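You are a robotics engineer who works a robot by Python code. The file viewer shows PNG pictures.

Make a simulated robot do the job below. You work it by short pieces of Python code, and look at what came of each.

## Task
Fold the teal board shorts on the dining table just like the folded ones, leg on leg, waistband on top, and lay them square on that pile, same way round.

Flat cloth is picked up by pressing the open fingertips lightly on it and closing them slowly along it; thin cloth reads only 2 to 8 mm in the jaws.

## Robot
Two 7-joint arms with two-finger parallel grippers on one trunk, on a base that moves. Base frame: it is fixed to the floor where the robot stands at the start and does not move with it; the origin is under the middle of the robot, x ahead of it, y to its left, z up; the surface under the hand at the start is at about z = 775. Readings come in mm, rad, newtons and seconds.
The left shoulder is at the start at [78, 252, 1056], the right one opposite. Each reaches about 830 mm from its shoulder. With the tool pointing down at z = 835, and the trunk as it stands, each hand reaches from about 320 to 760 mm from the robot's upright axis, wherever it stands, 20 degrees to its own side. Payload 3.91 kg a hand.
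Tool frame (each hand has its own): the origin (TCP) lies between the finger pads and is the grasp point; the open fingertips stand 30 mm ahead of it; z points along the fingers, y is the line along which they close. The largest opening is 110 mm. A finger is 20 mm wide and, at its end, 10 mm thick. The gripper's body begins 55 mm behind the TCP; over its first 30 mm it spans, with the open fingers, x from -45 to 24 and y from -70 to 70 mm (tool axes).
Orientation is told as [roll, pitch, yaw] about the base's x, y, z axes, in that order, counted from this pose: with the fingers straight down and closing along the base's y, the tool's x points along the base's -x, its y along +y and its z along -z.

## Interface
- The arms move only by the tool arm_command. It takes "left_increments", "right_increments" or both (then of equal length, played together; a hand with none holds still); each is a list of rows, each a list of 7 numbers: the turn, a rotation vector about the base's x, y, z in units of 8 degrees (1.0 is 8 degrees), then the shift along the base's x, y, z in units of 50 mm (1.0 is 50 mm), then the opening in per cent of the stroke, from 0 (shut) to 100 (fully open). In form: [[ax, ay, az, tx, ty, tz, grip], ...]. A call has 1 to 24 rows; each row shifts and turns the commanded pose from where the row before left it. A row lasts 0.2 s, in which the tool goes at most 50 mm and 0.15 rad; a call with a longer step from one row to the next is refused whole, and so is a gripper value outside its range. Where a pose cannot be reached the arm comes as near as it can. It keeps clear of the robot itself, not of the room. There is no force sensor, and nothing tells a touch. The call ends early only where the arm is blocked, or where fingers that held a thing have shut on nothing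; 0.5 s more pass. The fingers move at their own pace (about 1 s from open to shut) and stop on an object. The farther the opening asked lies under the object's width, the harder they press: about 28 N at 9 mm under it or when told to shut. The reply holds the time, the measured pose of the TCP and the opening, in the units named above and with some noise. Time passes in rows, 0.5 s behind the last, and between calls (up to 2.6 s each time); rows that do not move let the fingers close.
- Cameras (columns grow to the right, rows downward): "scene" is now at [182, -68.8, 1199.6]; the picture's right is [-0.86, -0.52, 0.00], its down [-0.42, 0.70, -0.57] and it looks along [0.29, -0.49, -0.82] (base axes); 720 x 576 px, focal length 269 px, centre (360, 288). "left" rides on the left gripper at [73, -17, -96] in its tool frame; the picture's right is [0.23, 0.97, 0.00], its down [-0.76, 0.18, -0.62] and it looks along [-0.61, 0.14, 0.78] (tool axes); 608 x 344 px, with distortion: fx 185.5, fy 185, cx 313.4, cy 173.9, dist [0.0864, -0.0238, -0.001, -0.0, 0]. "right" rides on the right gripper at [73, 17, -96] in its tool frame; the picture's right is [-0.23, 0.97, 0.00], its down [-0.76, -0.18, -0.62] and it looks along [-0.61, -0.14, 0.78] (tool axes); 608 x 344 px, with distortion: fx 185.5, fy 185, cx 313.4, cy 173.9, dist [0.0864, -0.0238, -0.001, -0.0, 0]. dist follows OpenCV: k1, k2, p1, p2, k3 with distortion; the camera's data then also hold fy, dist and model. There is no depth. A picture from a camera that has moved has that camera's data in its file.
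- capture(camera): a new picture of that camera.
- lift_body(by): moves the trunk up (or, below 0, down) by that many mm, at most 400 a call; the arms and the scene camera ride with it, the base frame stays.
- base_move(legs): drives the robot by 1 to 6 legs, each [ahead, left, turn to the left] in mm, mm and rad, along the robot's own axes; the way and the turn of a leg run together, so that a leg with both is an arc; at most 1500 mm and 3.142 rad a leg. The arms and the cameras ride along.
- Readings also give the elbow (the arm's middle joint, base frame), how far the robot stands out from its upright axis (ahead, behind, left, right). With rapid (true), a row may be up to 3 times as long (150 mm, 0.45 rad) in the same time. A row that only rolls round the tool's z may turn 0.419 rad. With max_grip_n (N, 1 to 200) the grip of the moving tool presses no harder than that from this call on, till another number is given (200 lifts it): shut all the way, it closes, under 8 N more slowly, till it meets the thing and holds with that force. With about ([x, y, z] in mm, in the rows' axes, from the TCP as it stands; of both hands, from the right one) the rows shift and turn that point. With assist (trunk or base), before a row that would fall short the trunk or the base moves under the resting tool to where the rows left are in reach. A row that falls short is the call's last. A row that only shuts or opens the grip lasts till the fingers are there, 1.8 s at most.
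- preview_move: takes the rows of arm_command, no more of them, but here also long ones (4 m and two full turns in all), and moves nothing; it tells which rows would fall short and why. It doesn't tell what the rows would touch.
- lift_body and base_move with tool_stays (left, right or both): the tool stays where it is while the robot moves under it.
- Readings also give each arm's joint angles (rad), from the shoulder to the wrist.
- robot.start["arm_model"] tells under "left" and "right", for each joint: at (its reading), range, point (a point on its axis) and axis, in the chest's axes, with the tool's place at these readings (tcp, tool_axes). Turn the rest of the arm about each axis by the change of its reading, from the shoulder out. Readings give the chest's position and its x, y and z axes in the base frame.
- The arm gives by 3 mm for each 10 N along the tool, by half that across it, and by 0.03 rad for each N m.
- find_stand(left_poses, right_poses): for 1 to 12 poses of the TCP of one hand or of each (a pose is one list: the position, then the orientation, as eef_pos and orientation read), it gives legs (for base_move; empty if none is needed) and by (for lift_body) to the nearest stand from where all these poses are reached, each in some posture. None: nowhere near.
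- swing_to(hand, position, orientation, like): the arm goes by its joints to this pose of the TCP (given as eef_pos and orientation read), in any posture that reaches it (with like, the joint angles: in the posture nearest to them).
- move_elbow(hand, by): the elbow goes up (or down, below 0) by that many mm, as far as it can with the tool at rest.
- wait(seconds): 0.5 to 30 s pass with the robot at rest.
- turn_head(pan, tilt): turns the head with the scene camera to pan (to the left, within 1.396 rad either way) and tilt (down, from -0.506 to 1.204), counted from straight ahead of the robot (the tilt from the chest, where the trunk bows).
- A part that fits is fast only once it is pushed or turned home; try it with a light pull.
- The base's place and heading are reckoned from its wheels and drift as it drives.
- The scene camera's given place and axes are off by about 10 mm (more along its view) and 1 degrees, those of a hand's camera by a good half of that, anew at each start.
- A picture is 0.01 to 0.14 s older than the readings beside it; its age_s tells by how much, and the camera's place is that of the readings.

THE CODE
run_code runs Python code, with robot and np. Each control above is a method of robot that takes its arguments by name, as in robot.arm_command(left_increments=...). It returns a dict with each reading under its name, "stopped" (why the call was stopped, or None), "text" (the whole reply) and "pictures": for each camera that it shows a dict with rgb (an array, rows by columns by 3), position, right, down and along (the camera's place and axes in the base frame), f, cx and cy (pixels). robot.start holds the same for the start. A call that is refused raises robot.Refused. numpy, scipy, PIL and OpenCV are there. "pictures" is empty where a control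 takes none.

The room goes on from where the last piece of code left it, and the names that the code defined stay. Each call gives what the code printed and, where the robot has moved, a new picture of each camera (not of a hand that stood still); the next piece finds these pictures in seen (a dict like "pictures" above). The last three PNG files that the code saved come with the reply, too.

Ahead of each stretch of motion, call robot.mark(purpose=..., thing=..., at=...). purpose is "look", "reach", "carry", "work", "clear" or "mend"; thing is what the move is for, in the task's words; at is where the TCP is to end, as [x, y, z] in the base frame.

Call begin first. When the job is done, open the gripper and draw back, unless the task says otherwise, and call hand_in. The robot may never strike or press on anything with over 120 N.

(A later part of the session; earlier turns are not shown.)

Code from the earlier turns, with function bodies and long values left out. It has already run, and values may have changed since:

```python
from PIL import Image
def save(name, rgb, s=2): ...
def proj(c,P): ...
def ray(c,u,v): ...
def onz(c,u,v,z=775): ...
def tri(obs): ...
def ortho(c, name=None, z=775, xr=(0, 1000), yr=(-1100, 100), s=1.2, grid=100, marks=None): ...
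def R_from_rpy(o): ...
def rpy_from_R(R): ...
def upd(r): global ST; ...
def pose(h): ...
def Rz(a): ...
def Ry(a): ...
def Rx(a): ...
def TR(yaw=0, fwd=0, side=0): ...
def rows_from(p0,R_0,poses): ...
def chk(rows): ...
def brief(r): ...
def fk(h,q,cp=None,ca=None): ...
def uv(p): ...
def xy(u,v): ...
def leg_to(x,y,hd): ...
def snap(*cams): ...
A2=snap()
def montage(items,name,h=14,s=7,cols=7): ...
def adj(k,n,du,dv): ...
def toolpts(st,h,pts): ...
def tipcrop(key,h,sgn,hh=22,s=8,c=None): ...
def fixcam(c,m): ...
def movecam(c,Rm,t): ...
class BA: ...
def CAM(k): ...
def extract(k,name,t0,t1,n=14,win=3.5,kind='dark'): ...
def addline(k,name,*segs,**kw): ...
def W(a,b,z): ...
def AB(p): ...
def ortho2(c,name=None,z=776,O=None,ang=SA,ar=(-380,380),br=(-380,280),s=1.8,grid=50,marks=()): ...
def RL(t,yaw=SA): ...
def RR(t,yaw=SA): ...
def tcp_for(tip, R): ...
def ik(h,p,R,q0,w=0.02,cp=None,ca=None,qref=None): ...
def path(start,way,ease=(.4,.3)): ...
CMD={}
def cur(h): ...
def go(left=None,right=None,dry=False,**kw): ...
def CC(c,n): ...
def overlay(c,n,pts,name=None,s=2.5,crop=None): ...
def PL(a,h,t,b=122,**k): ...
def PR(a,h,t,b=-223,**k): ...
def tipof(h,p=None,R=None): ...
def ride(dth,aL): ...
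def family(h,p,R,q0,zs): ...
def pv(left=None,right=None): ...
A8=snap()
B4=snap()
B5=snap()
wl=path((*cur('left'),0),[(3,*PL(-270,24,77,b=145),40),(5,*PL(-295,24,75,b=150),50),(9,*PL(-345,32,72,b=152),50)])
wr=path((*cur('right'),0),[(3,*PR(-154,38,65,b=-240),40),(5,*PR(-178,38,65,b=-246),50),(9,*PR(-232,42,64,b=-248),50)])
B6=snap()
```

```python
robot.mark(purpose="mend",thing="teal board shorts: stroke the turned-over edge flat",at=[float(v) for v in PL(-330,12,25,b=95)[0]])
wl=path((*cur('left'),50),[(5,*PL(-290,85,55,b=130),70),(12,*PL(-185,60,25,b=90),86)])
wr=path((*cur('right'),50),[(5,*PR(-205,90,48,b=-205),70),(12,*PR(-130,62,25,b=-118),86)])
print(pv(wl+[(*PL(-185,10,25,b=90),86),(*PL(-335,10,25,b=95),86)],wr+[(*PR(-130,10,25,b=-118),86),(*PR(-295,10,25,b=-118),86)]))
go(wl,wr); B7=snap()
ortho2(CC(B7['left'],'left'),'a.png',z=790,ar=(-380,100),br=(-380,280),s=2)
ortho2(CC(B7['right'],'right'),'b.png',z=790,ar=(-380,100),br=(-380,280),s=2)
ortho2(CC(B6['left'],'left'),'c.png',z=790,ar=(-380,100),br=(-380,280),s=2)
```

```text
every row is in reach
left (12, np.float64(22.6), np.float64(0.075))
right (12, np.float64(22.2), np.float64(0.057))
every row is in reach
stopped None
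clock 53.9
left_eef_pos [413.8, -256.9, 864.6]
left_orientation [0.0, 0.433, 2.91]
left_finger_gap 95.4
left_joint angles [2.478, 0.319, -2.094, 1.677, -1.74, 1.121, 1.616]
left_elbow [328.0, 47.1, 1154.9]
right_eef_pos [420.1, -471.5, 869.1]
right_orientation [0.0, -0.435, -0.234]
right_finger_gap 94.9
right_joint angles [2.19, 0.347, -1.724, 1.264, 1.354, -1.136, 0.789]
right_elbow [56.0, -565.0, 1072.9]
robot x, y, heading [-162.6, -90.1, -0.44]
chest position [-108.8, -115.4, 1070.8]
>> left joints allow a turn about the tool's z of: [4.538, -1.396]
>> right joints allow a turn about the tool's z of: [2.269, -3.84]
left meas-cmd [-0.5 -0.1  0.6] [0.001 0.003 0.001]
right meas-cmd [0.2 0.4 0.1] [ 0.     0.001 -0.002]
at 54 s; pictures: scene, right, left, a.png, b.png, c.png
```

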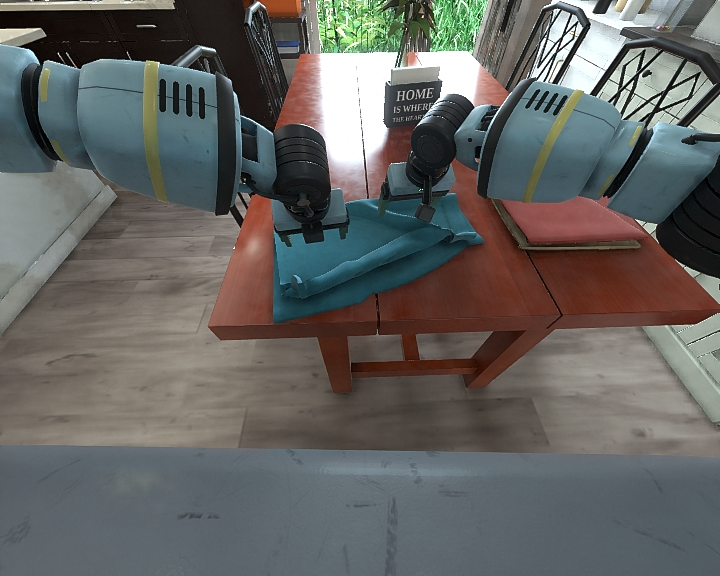

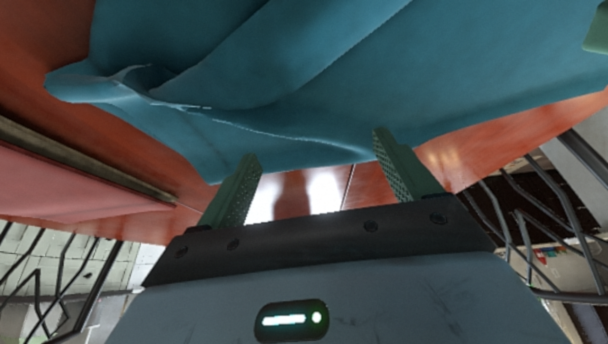

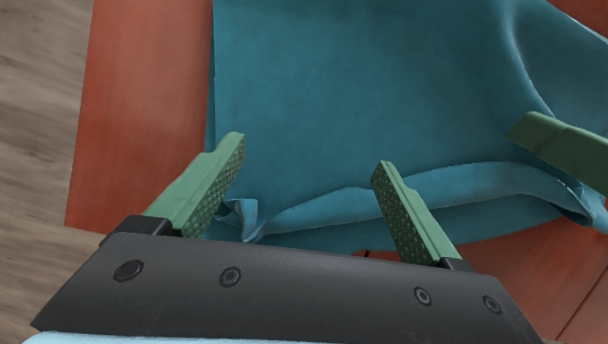

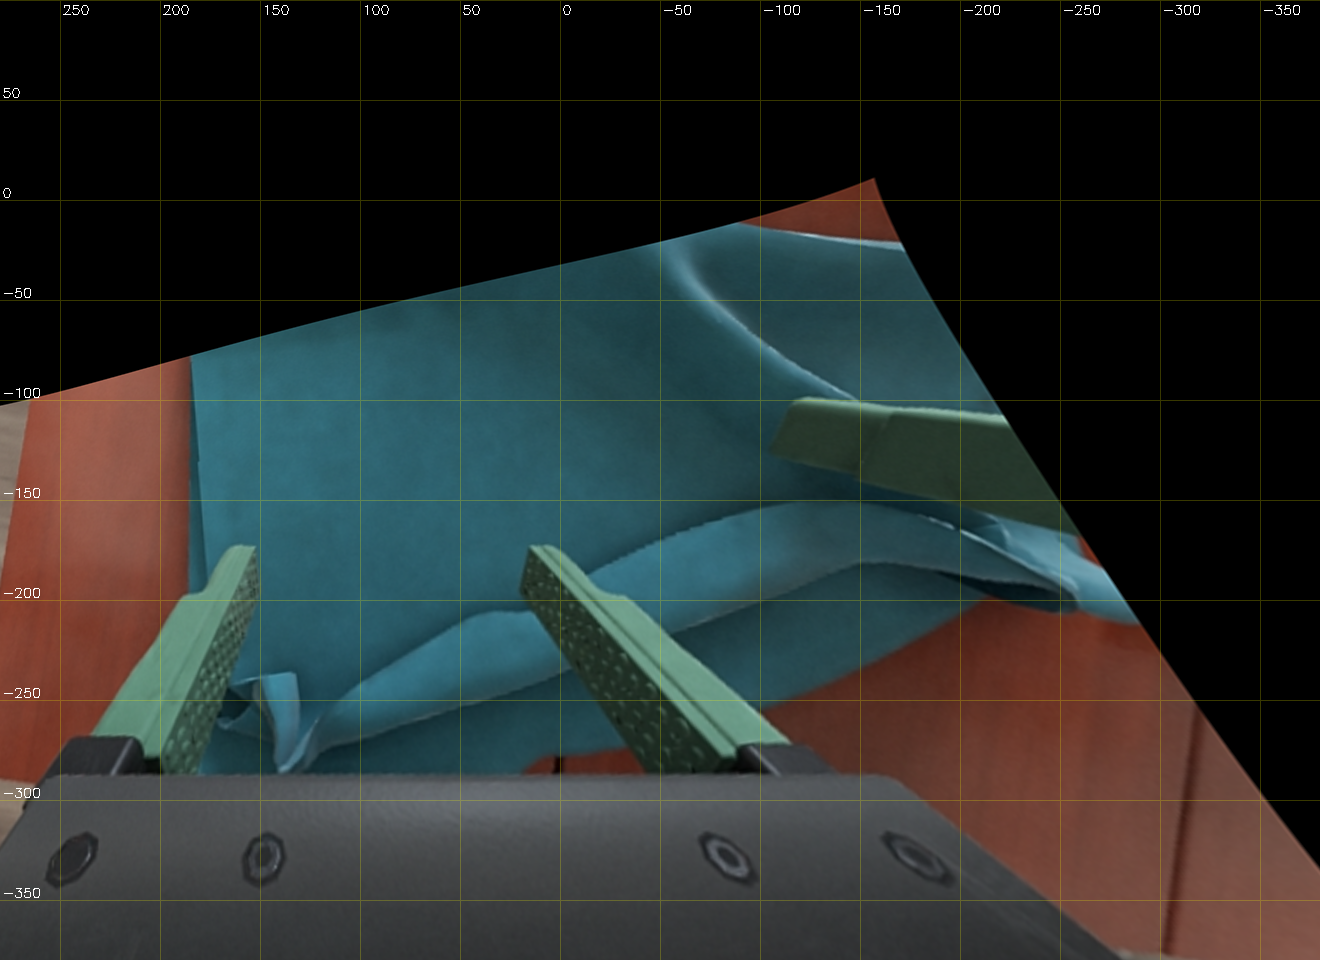

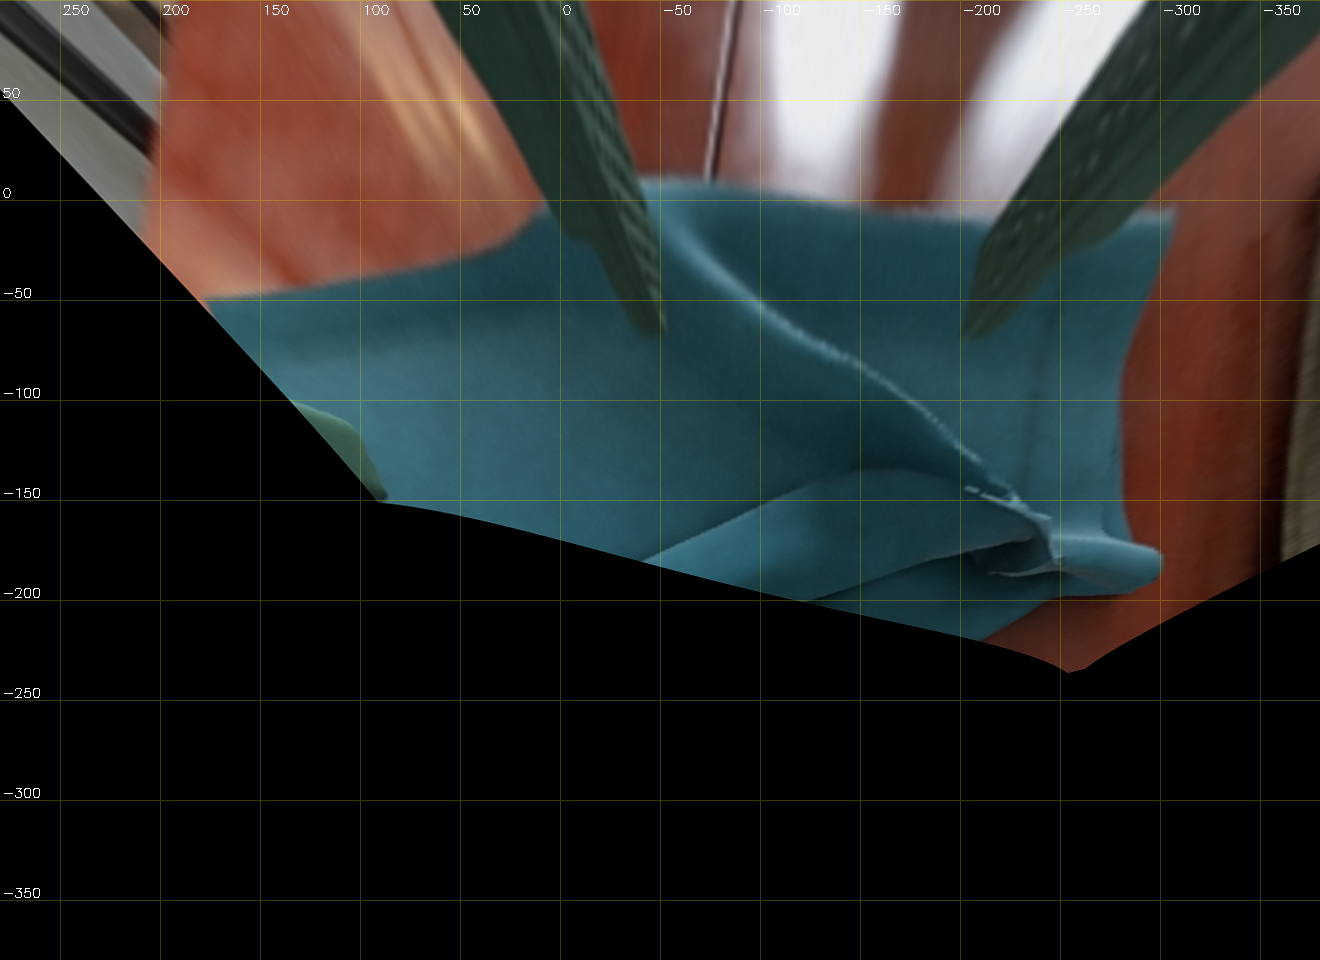

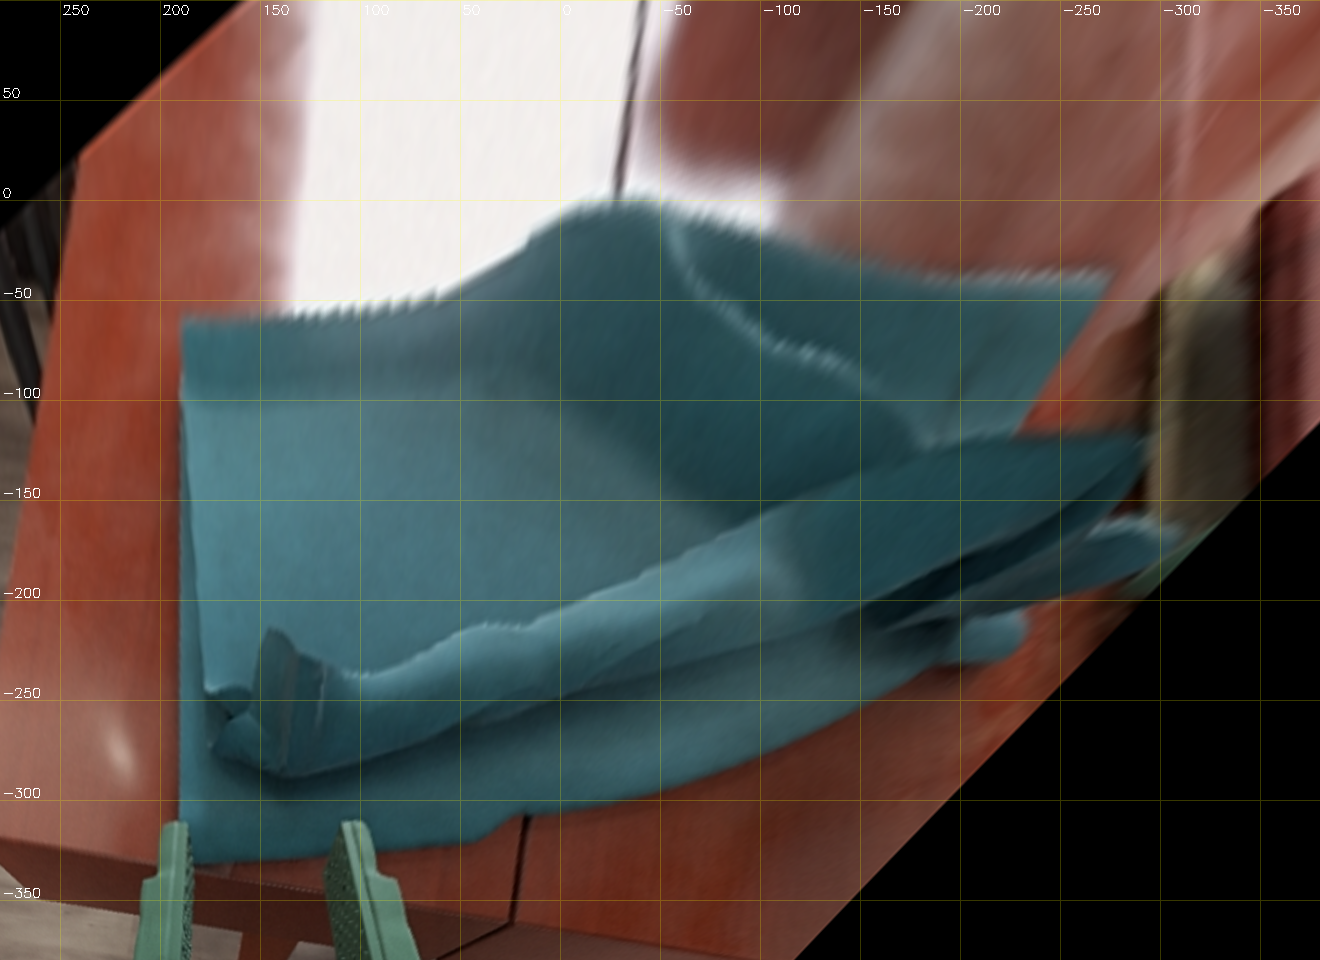

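```python
wl=path((*cur('left'),86),[(4,*PL(-178,14,25,b=92),86),(6,*PL(-195,9,25,b=92),86),(12,*PL(-262,9,25,b=95),86)])
wr=path((*cur('right'),86),[(4,*PR(-116,16,25,b=-112),86),(6,*PR(-135,9,25,b=-112),86),(12,*PR(-210,9,25,b=-112),86)])
go(wl,wr); B8=snap()
save('b.png',B8['scene']['rgb'][150:360,220:560],4)
```

```text
left (12, np.float64(14.5), np.float64(0.0))
right (12, np.float64(15.4), np.float64(0.0))
every row is in reach
stopped None
clock 56.8
left_eef_pos [340.1, -234.3, 813.0]
left_orientation [-0.002, 0.433, 2.908]
left_finger_gap 95.4
left_joint angles [2.438, 0.307, -2.149, 1.932, -1.918, 1.138, 1.936]
left_elbow [330.9, 42.0, 1141.1]
right_eef_pos [343.5, -448.1, 815.5]
right_orientation [0.0, -0.438, -0.234]
right_finger_gap 94.9
right_joint angles [2.159, 0.503, -1.819, 1.656, 1.175, -1.1, 1.089]
right_elbow [19.7, -601.8, 1060.2]
robot x, y, heading [-162.6, -90.2, -0.44]
chest position [-108.7, -115.5, 1070.6]
>> left joints allow a turn about the tool's z of: [5.061, -1.745]
>> right joints allow a turn about the tool's z of: [2.967, -4.189]
left meas-cmd [-0.4 -0.1  0. ] [ 0.003  0.003 -0.001]
right meas-cmd [ 0.  -0.5 -0.5] [-0.    -0.002 -0.002]
at 57 s; pictures: scene, right, left, b.png
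```

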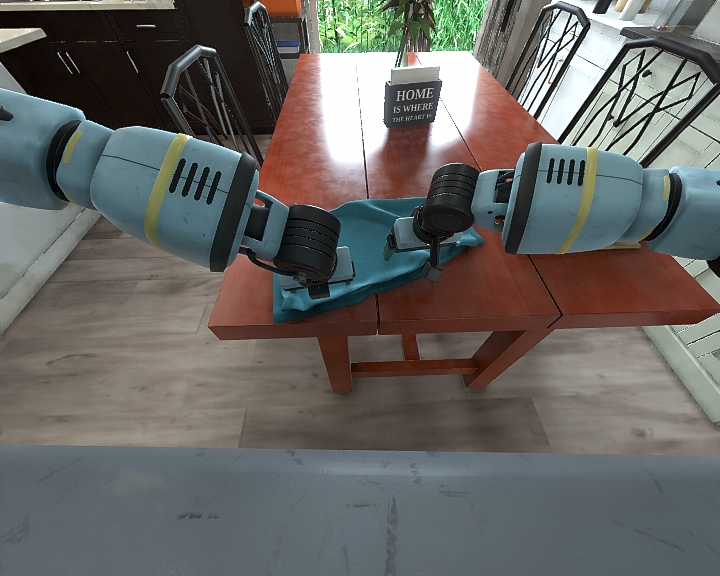

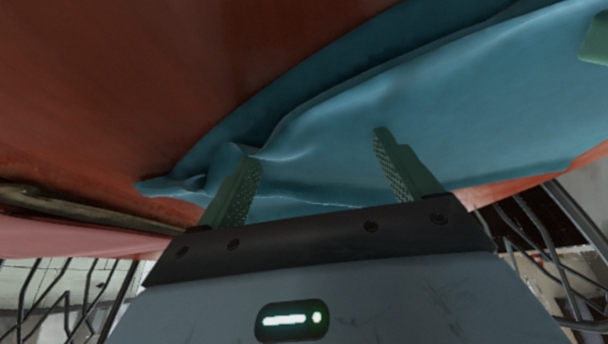

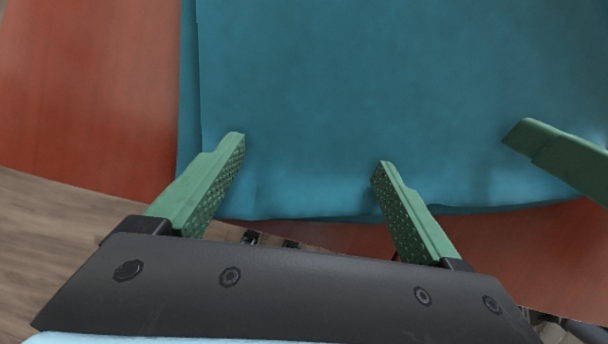

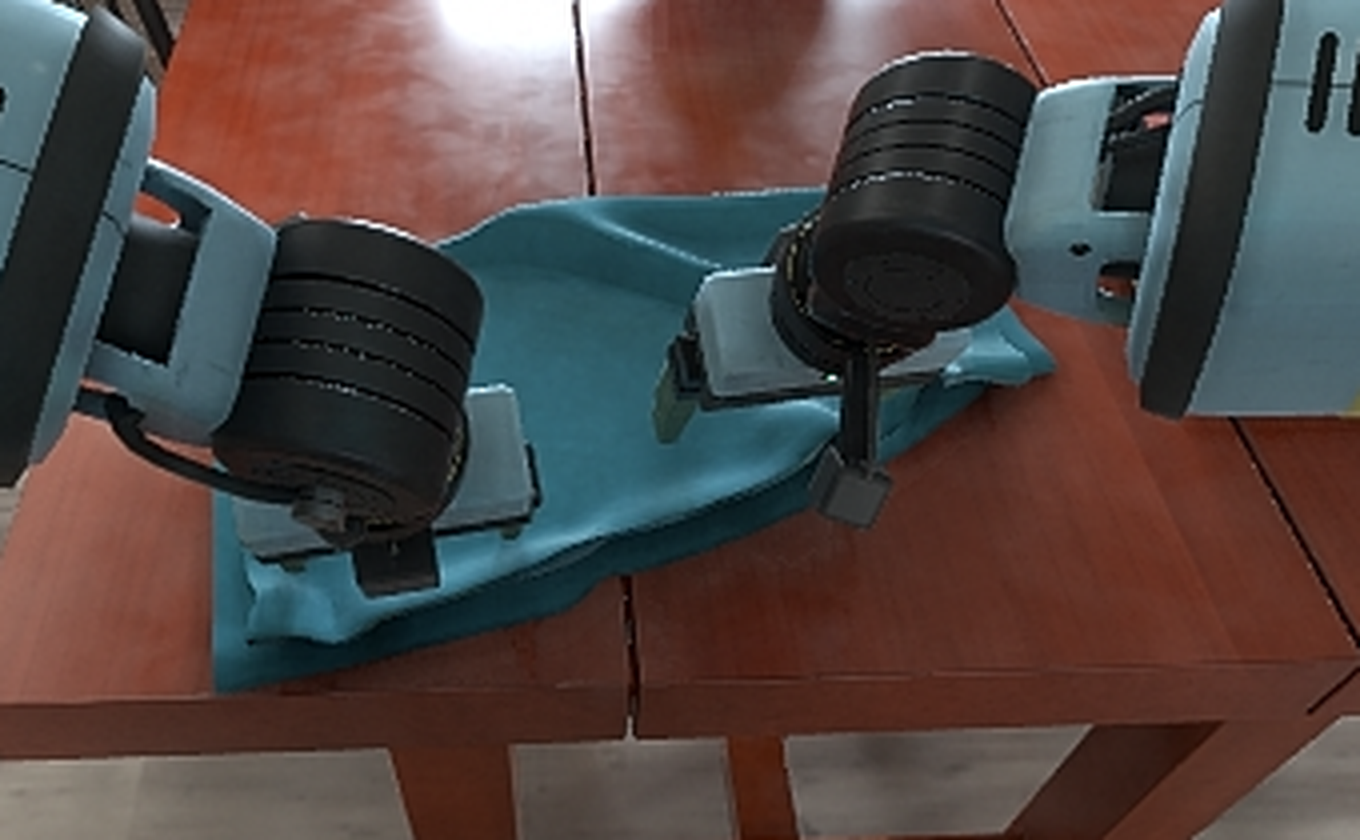

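```python
wl=path((*cur('left'),86),[(6,*PL(-325,8,25,b=104),86),(9,*PL(-345,45,25,b=108),86)])
wr=path((*cur('right'),86),[(6,*PR(-280,8,25,b=-116),86),(9,*PR(-298,50,25,b=-135),86)])
go(wl,wr); B9=snap()
save('b.png',B9['scene']['rgb'][150:360,220:560],4)
save('a.png',B9['right']['rgb'][0:240,60:560],3)
ortho2(CC(B9['left'],'left'),'c.png',z=783,ar=(-380,100),br=(-380,280),s=2)
```

```text
left (9, np.float64(18.6), np.float64(0.0))
right (9, np.float64(21.9), np.float64(0.0))
every row is in reach
stopped None
clock 59.1
left_eef_pos [262.6, -202.2, 849.2]
left_orientation [0.002, 0.438, 2.911]
left_finger_gap 95.4
left_joint angles [2.532, 0.316, -2.082, 2.224, -1.895, 1.264, 2.162]
left_elbow [323.2, 48.0, 1171.9]
right_eef_pos [252.6, -449.8, 857.8]
right_orientation [0.004, -0.438, -0.236]
right_finger_gap 94.9
right_joint angles [2.264, 0.726, -1.819, 2.051, 1.162, -1.206, 1.227]
right_elbow [-43.0, -644.1, 1086.9]
robot x, y, heading [-162.6, -90.2, -0.44]
chest position [-108.7, -115.5, 1070.8]
>> left joints allow a turn about the tool's z of: [5.236, -1.222]
>> right joints allow a turn about the tool's z of: [1.92, -4.363]
left meas-cmd [-0.1  0.3  0.2] [-0.002 -0.001  0.001]
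right meas-cmd [ 0.1 -0.   0.8] [ 0.003 -0.002 -0.002]
at 59 s; pictures: scene, right, left, b.png, a.png, c.png
```

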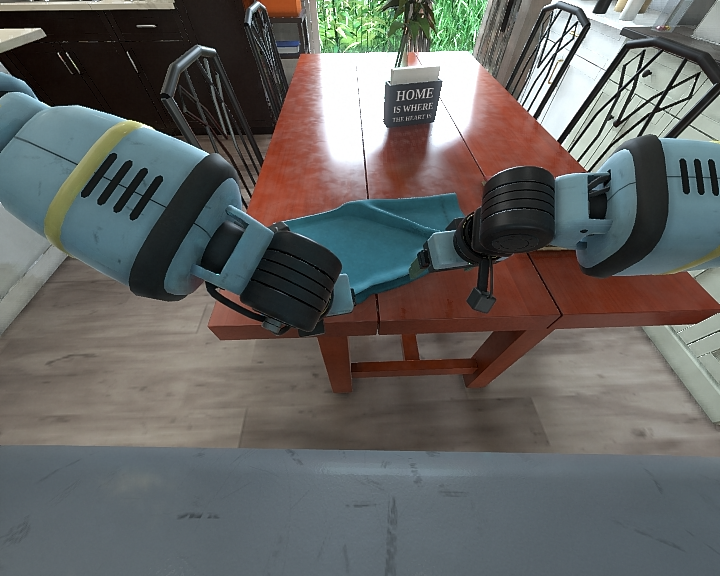

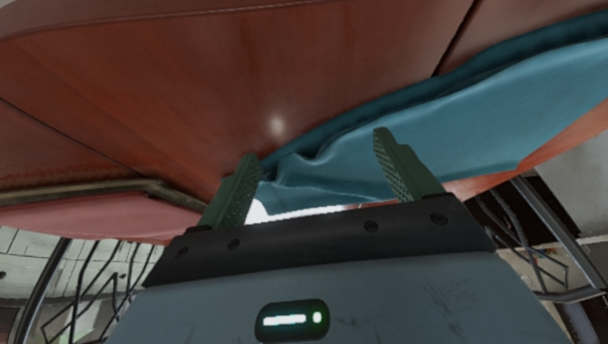

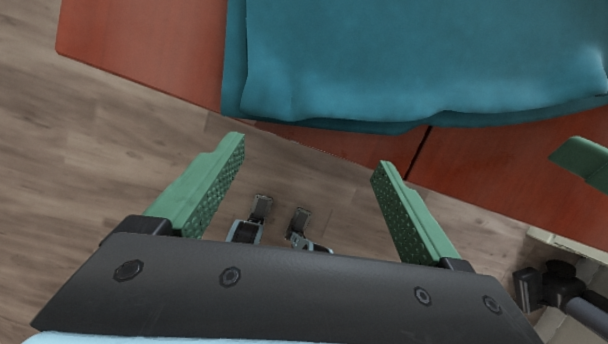

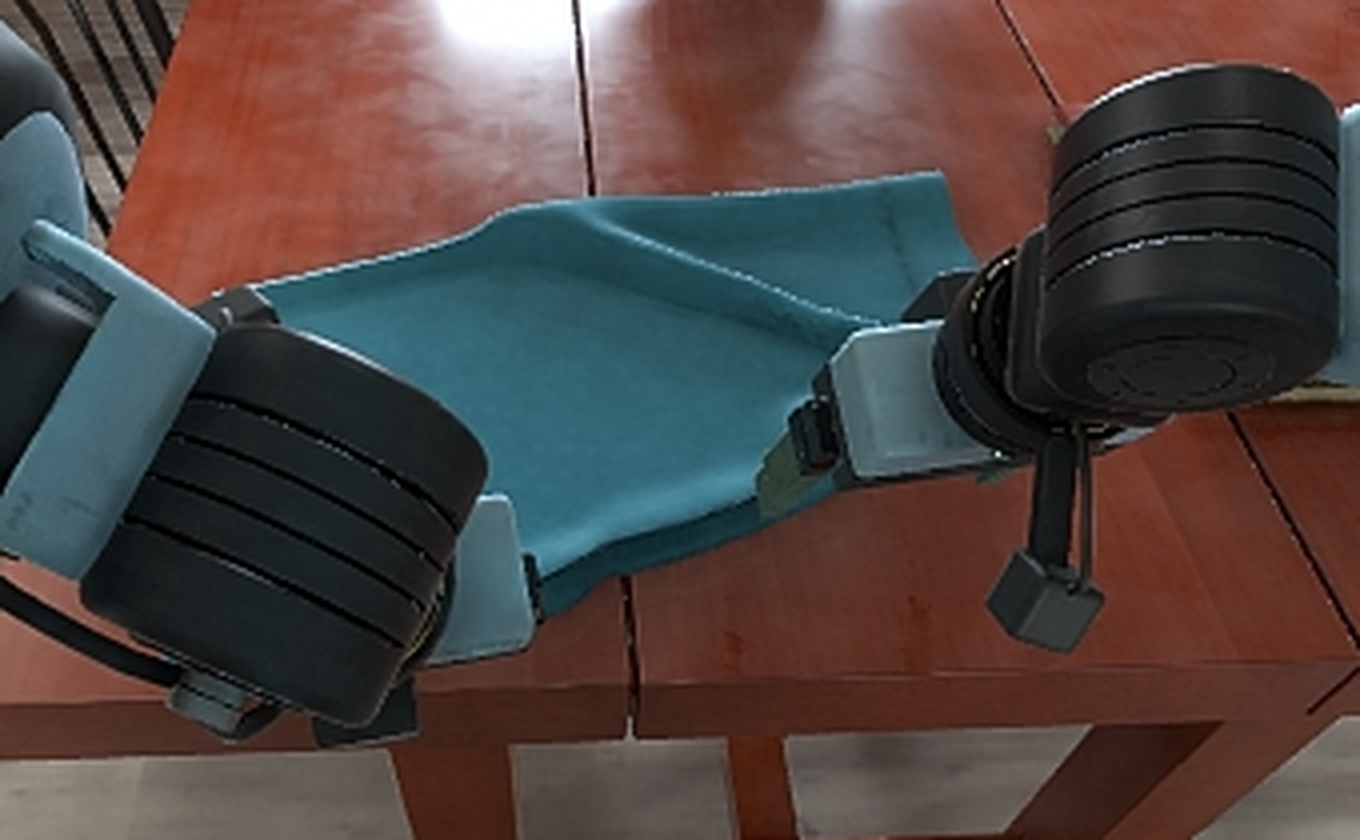

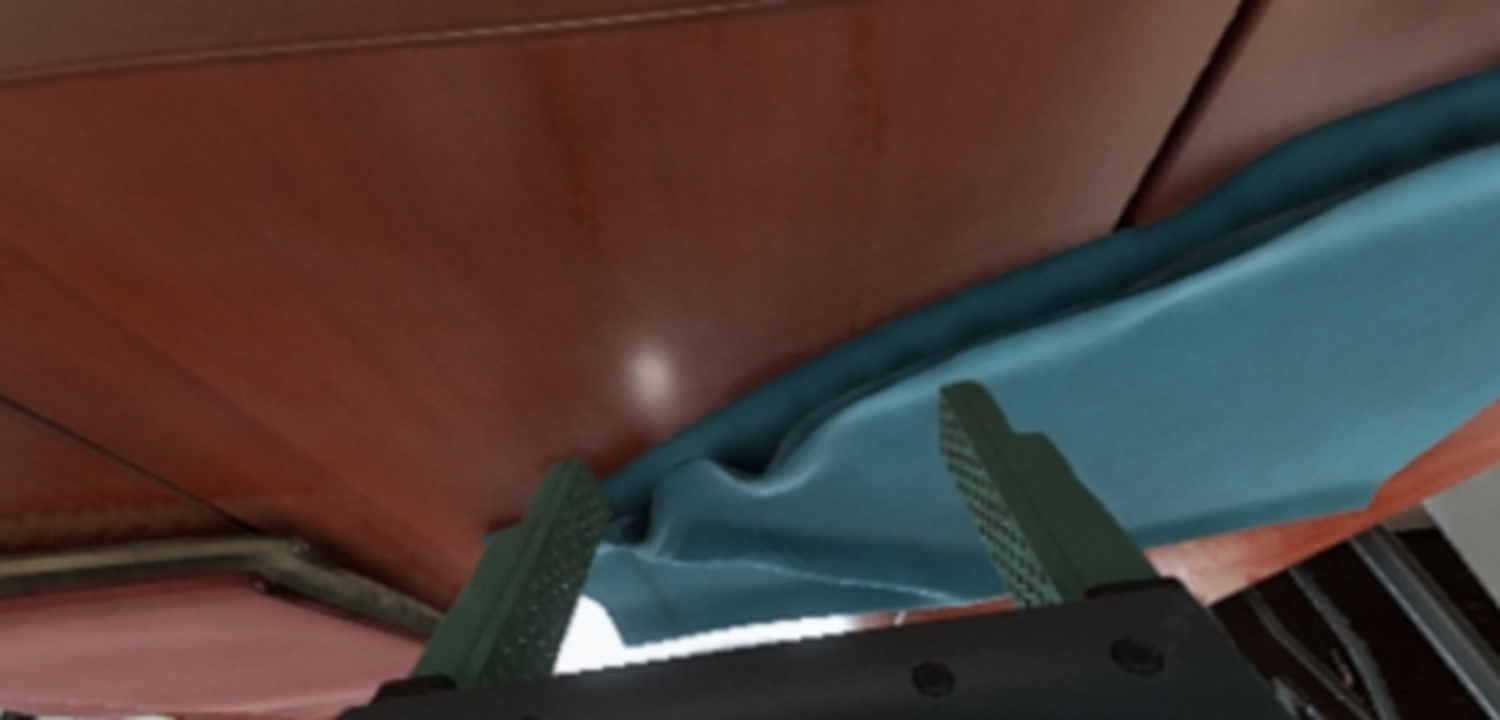

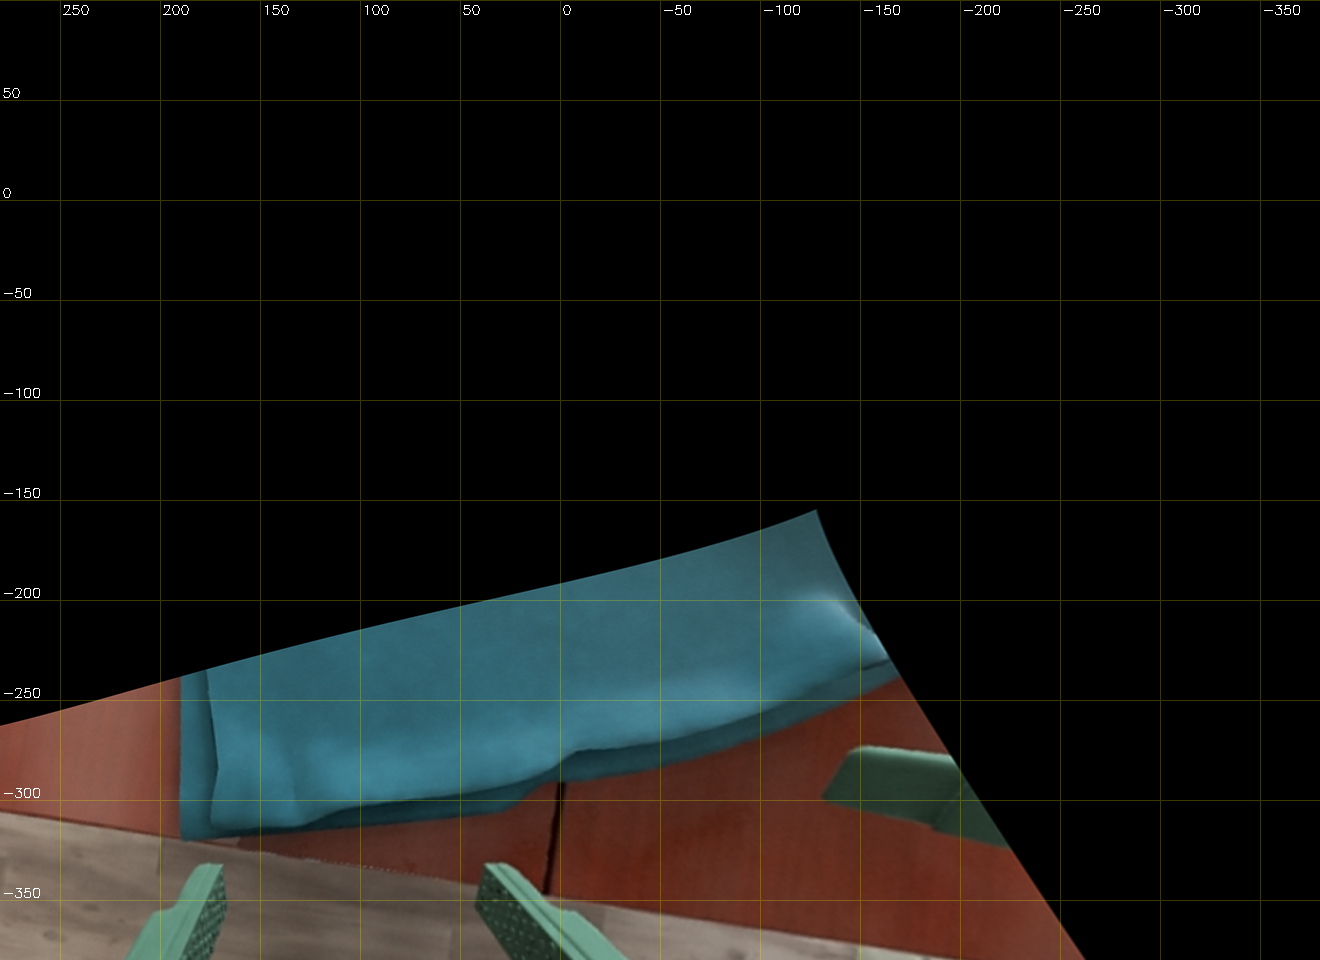

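```python
PO=np.array([230.,-830,0])
ims=[ortho2(CAM(k),None,z=z,O=PO,ang=-20,ar=(-60,340),br=(-230,200),s=1.75,grid=50) for k,z in(('r2',795),('s2',795),('r0',795),('s0',795))]
Image.fromarray(np.vstack([np.hstack(ims[:2]),np.hstack(ims[2:])])).save('a.png')
save('b.png',A2['right']['rgb'][70:230,220:400],8)
save('c.png',A8['scene']['rgb'][190:310,470:720],6)
```

```text
at 59 s; pictures: a.png, b.png, c.png
```

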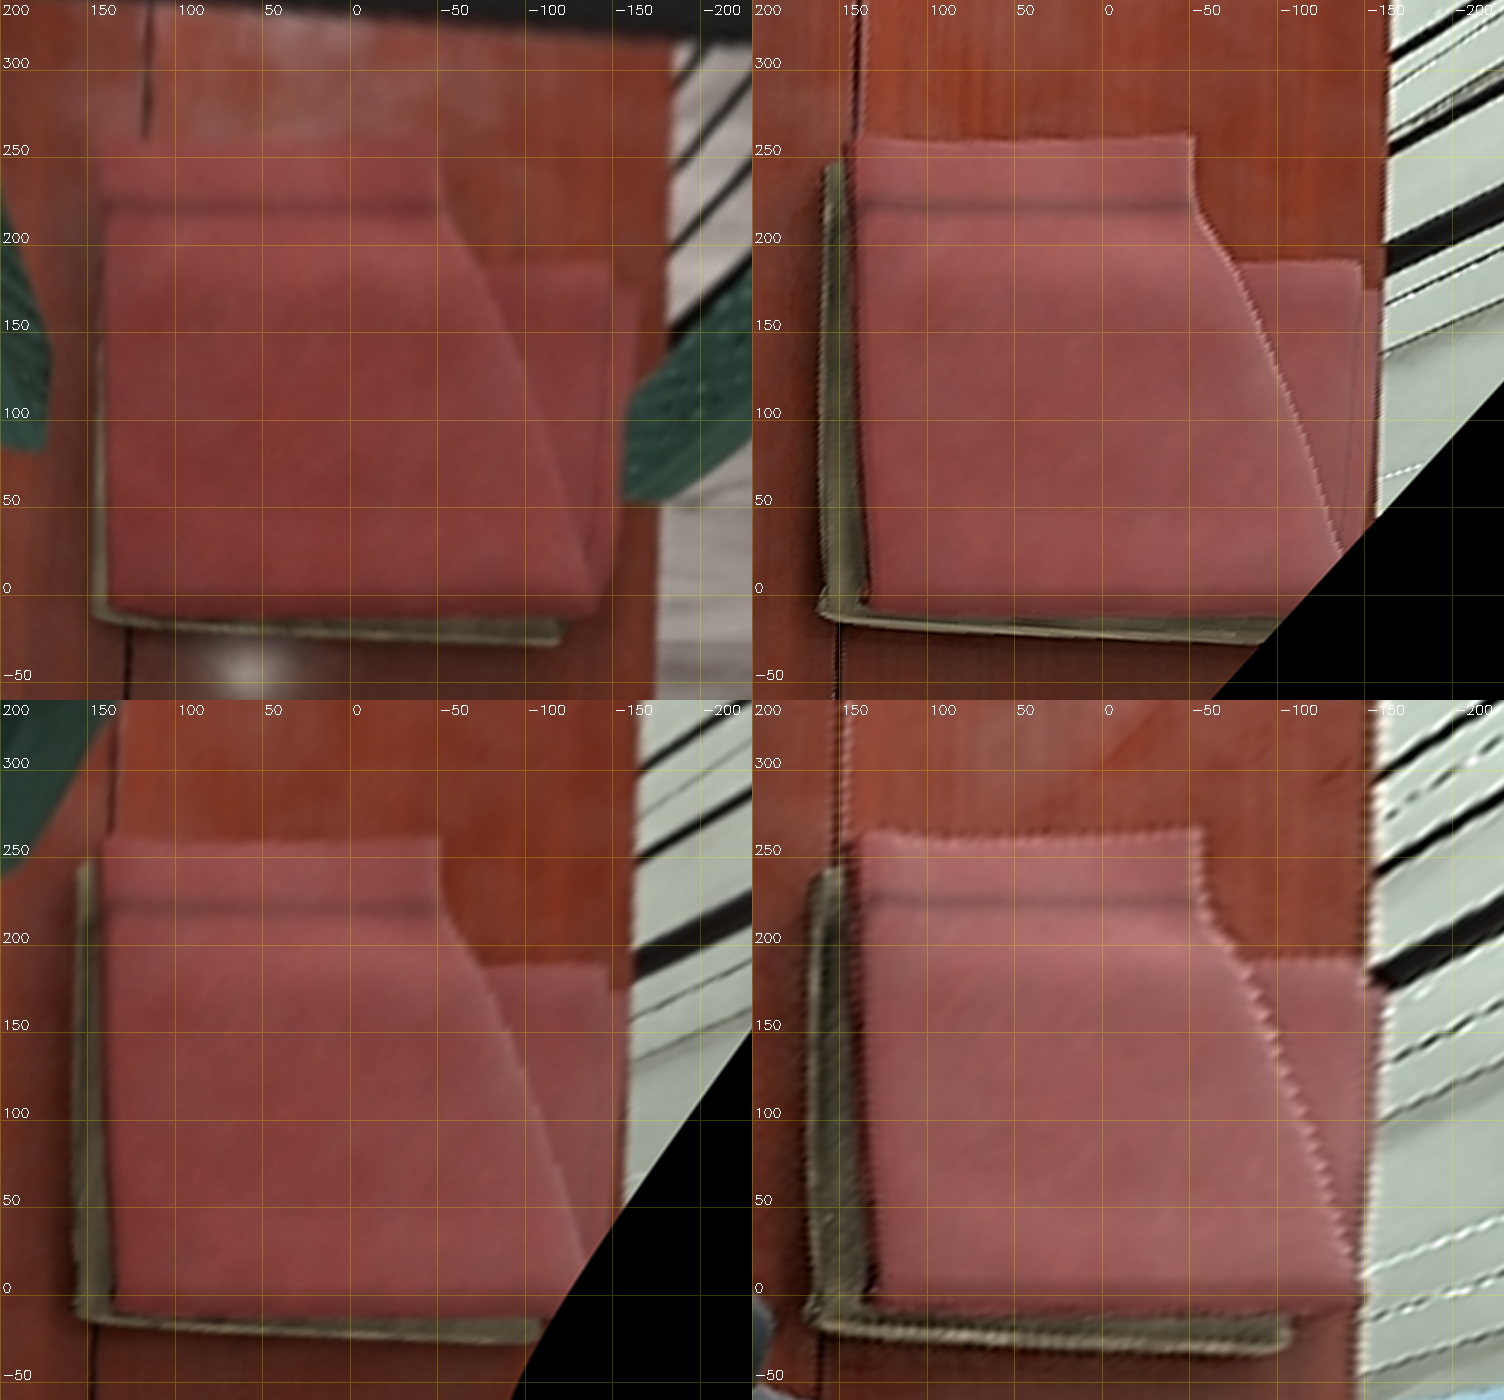

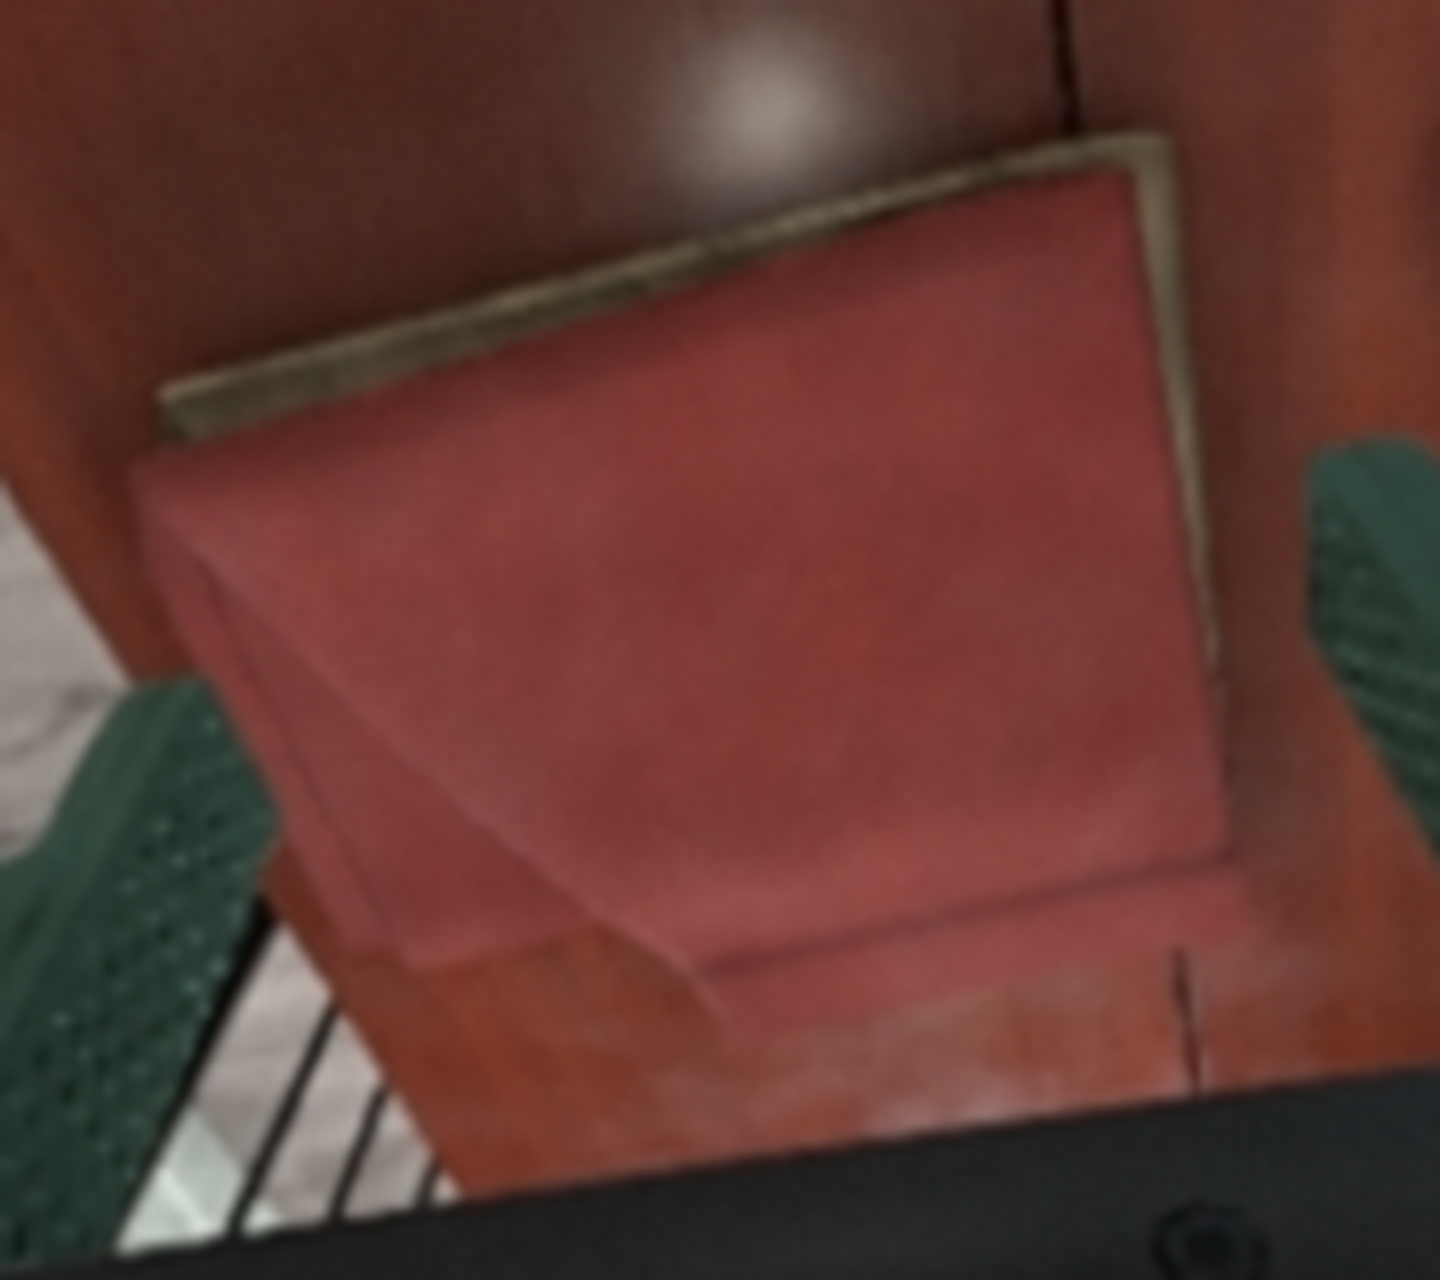

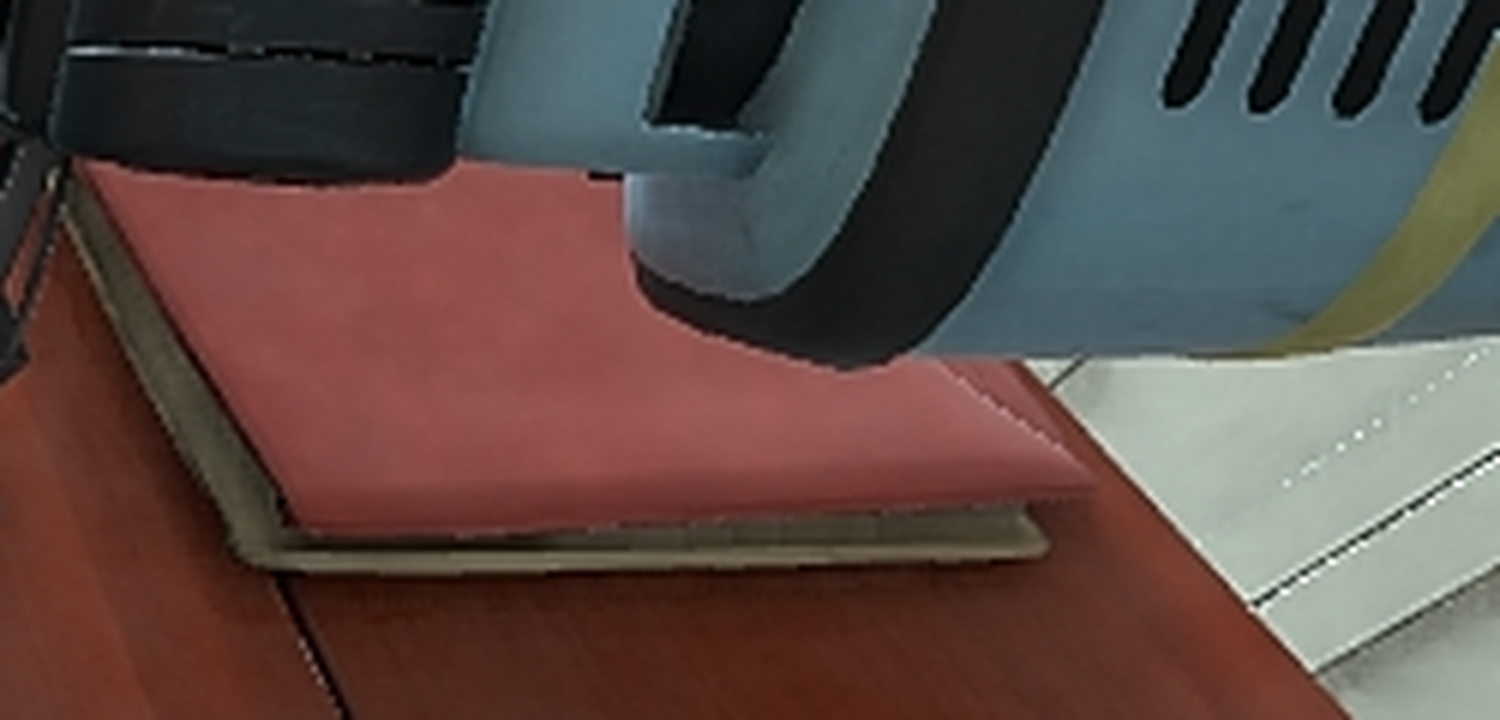

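```python
t=xy(10,-245)
robot.mark(purpose="reach",thing="teal board shorts, cross fold line",at=[float(v) for v in W(-50,-16,806)])
r=upd(robot.base_move(legs=[leg_to(t[0],t[1],np.radians(-22))])); brief(r); CMD.clear()
print(AB(tipof('left')),AB(tipof('right')))
C1=snap()
save('a.png',C1['right']['rgb'][0:240,60:560],3)
ortho2(CC(C1['left'],'left'),'b.png',z=783,ar=(-380,100),br=(-380,280),s=2)
ortho2(CC(C1['right'],'right'),'c.png',z=783,ar=(-380,100),br=(-380,280),s=2)
```

```text
stopped None
clock 60.9
left_eef_pos [347.4, -322.6, 849.1]
left_orientation [0.002, 0.436, 2.962]
left_finger_gap 95.4
left_joint angles [2.532, 0.316, -2.082, 2.224, -1.895, 1.264, 2.164]
left_elbow [395.0, -70.0, 1172.1]
right_eef_pos [350.2, -570.2, 856.8]
right_orientation [0.004, -0.438, -0.187]
right_finger_gap 94.9
right_joint angles [2.262, 0.724, -1.819, 2.049, 1.162, -1.204, 1.227]
right_elbow [65.1, -779.0, 1086.9]
robot x, y, heading [-81.7, -230.2, -0.382]
chest position [-27.4, -254.3, 1070.7]
[-234.952   10.773  818.106] [-175.212 -229.392  825.815]
at 61 s; pictures: scene, right, left, a.png, b.png, c.png
```

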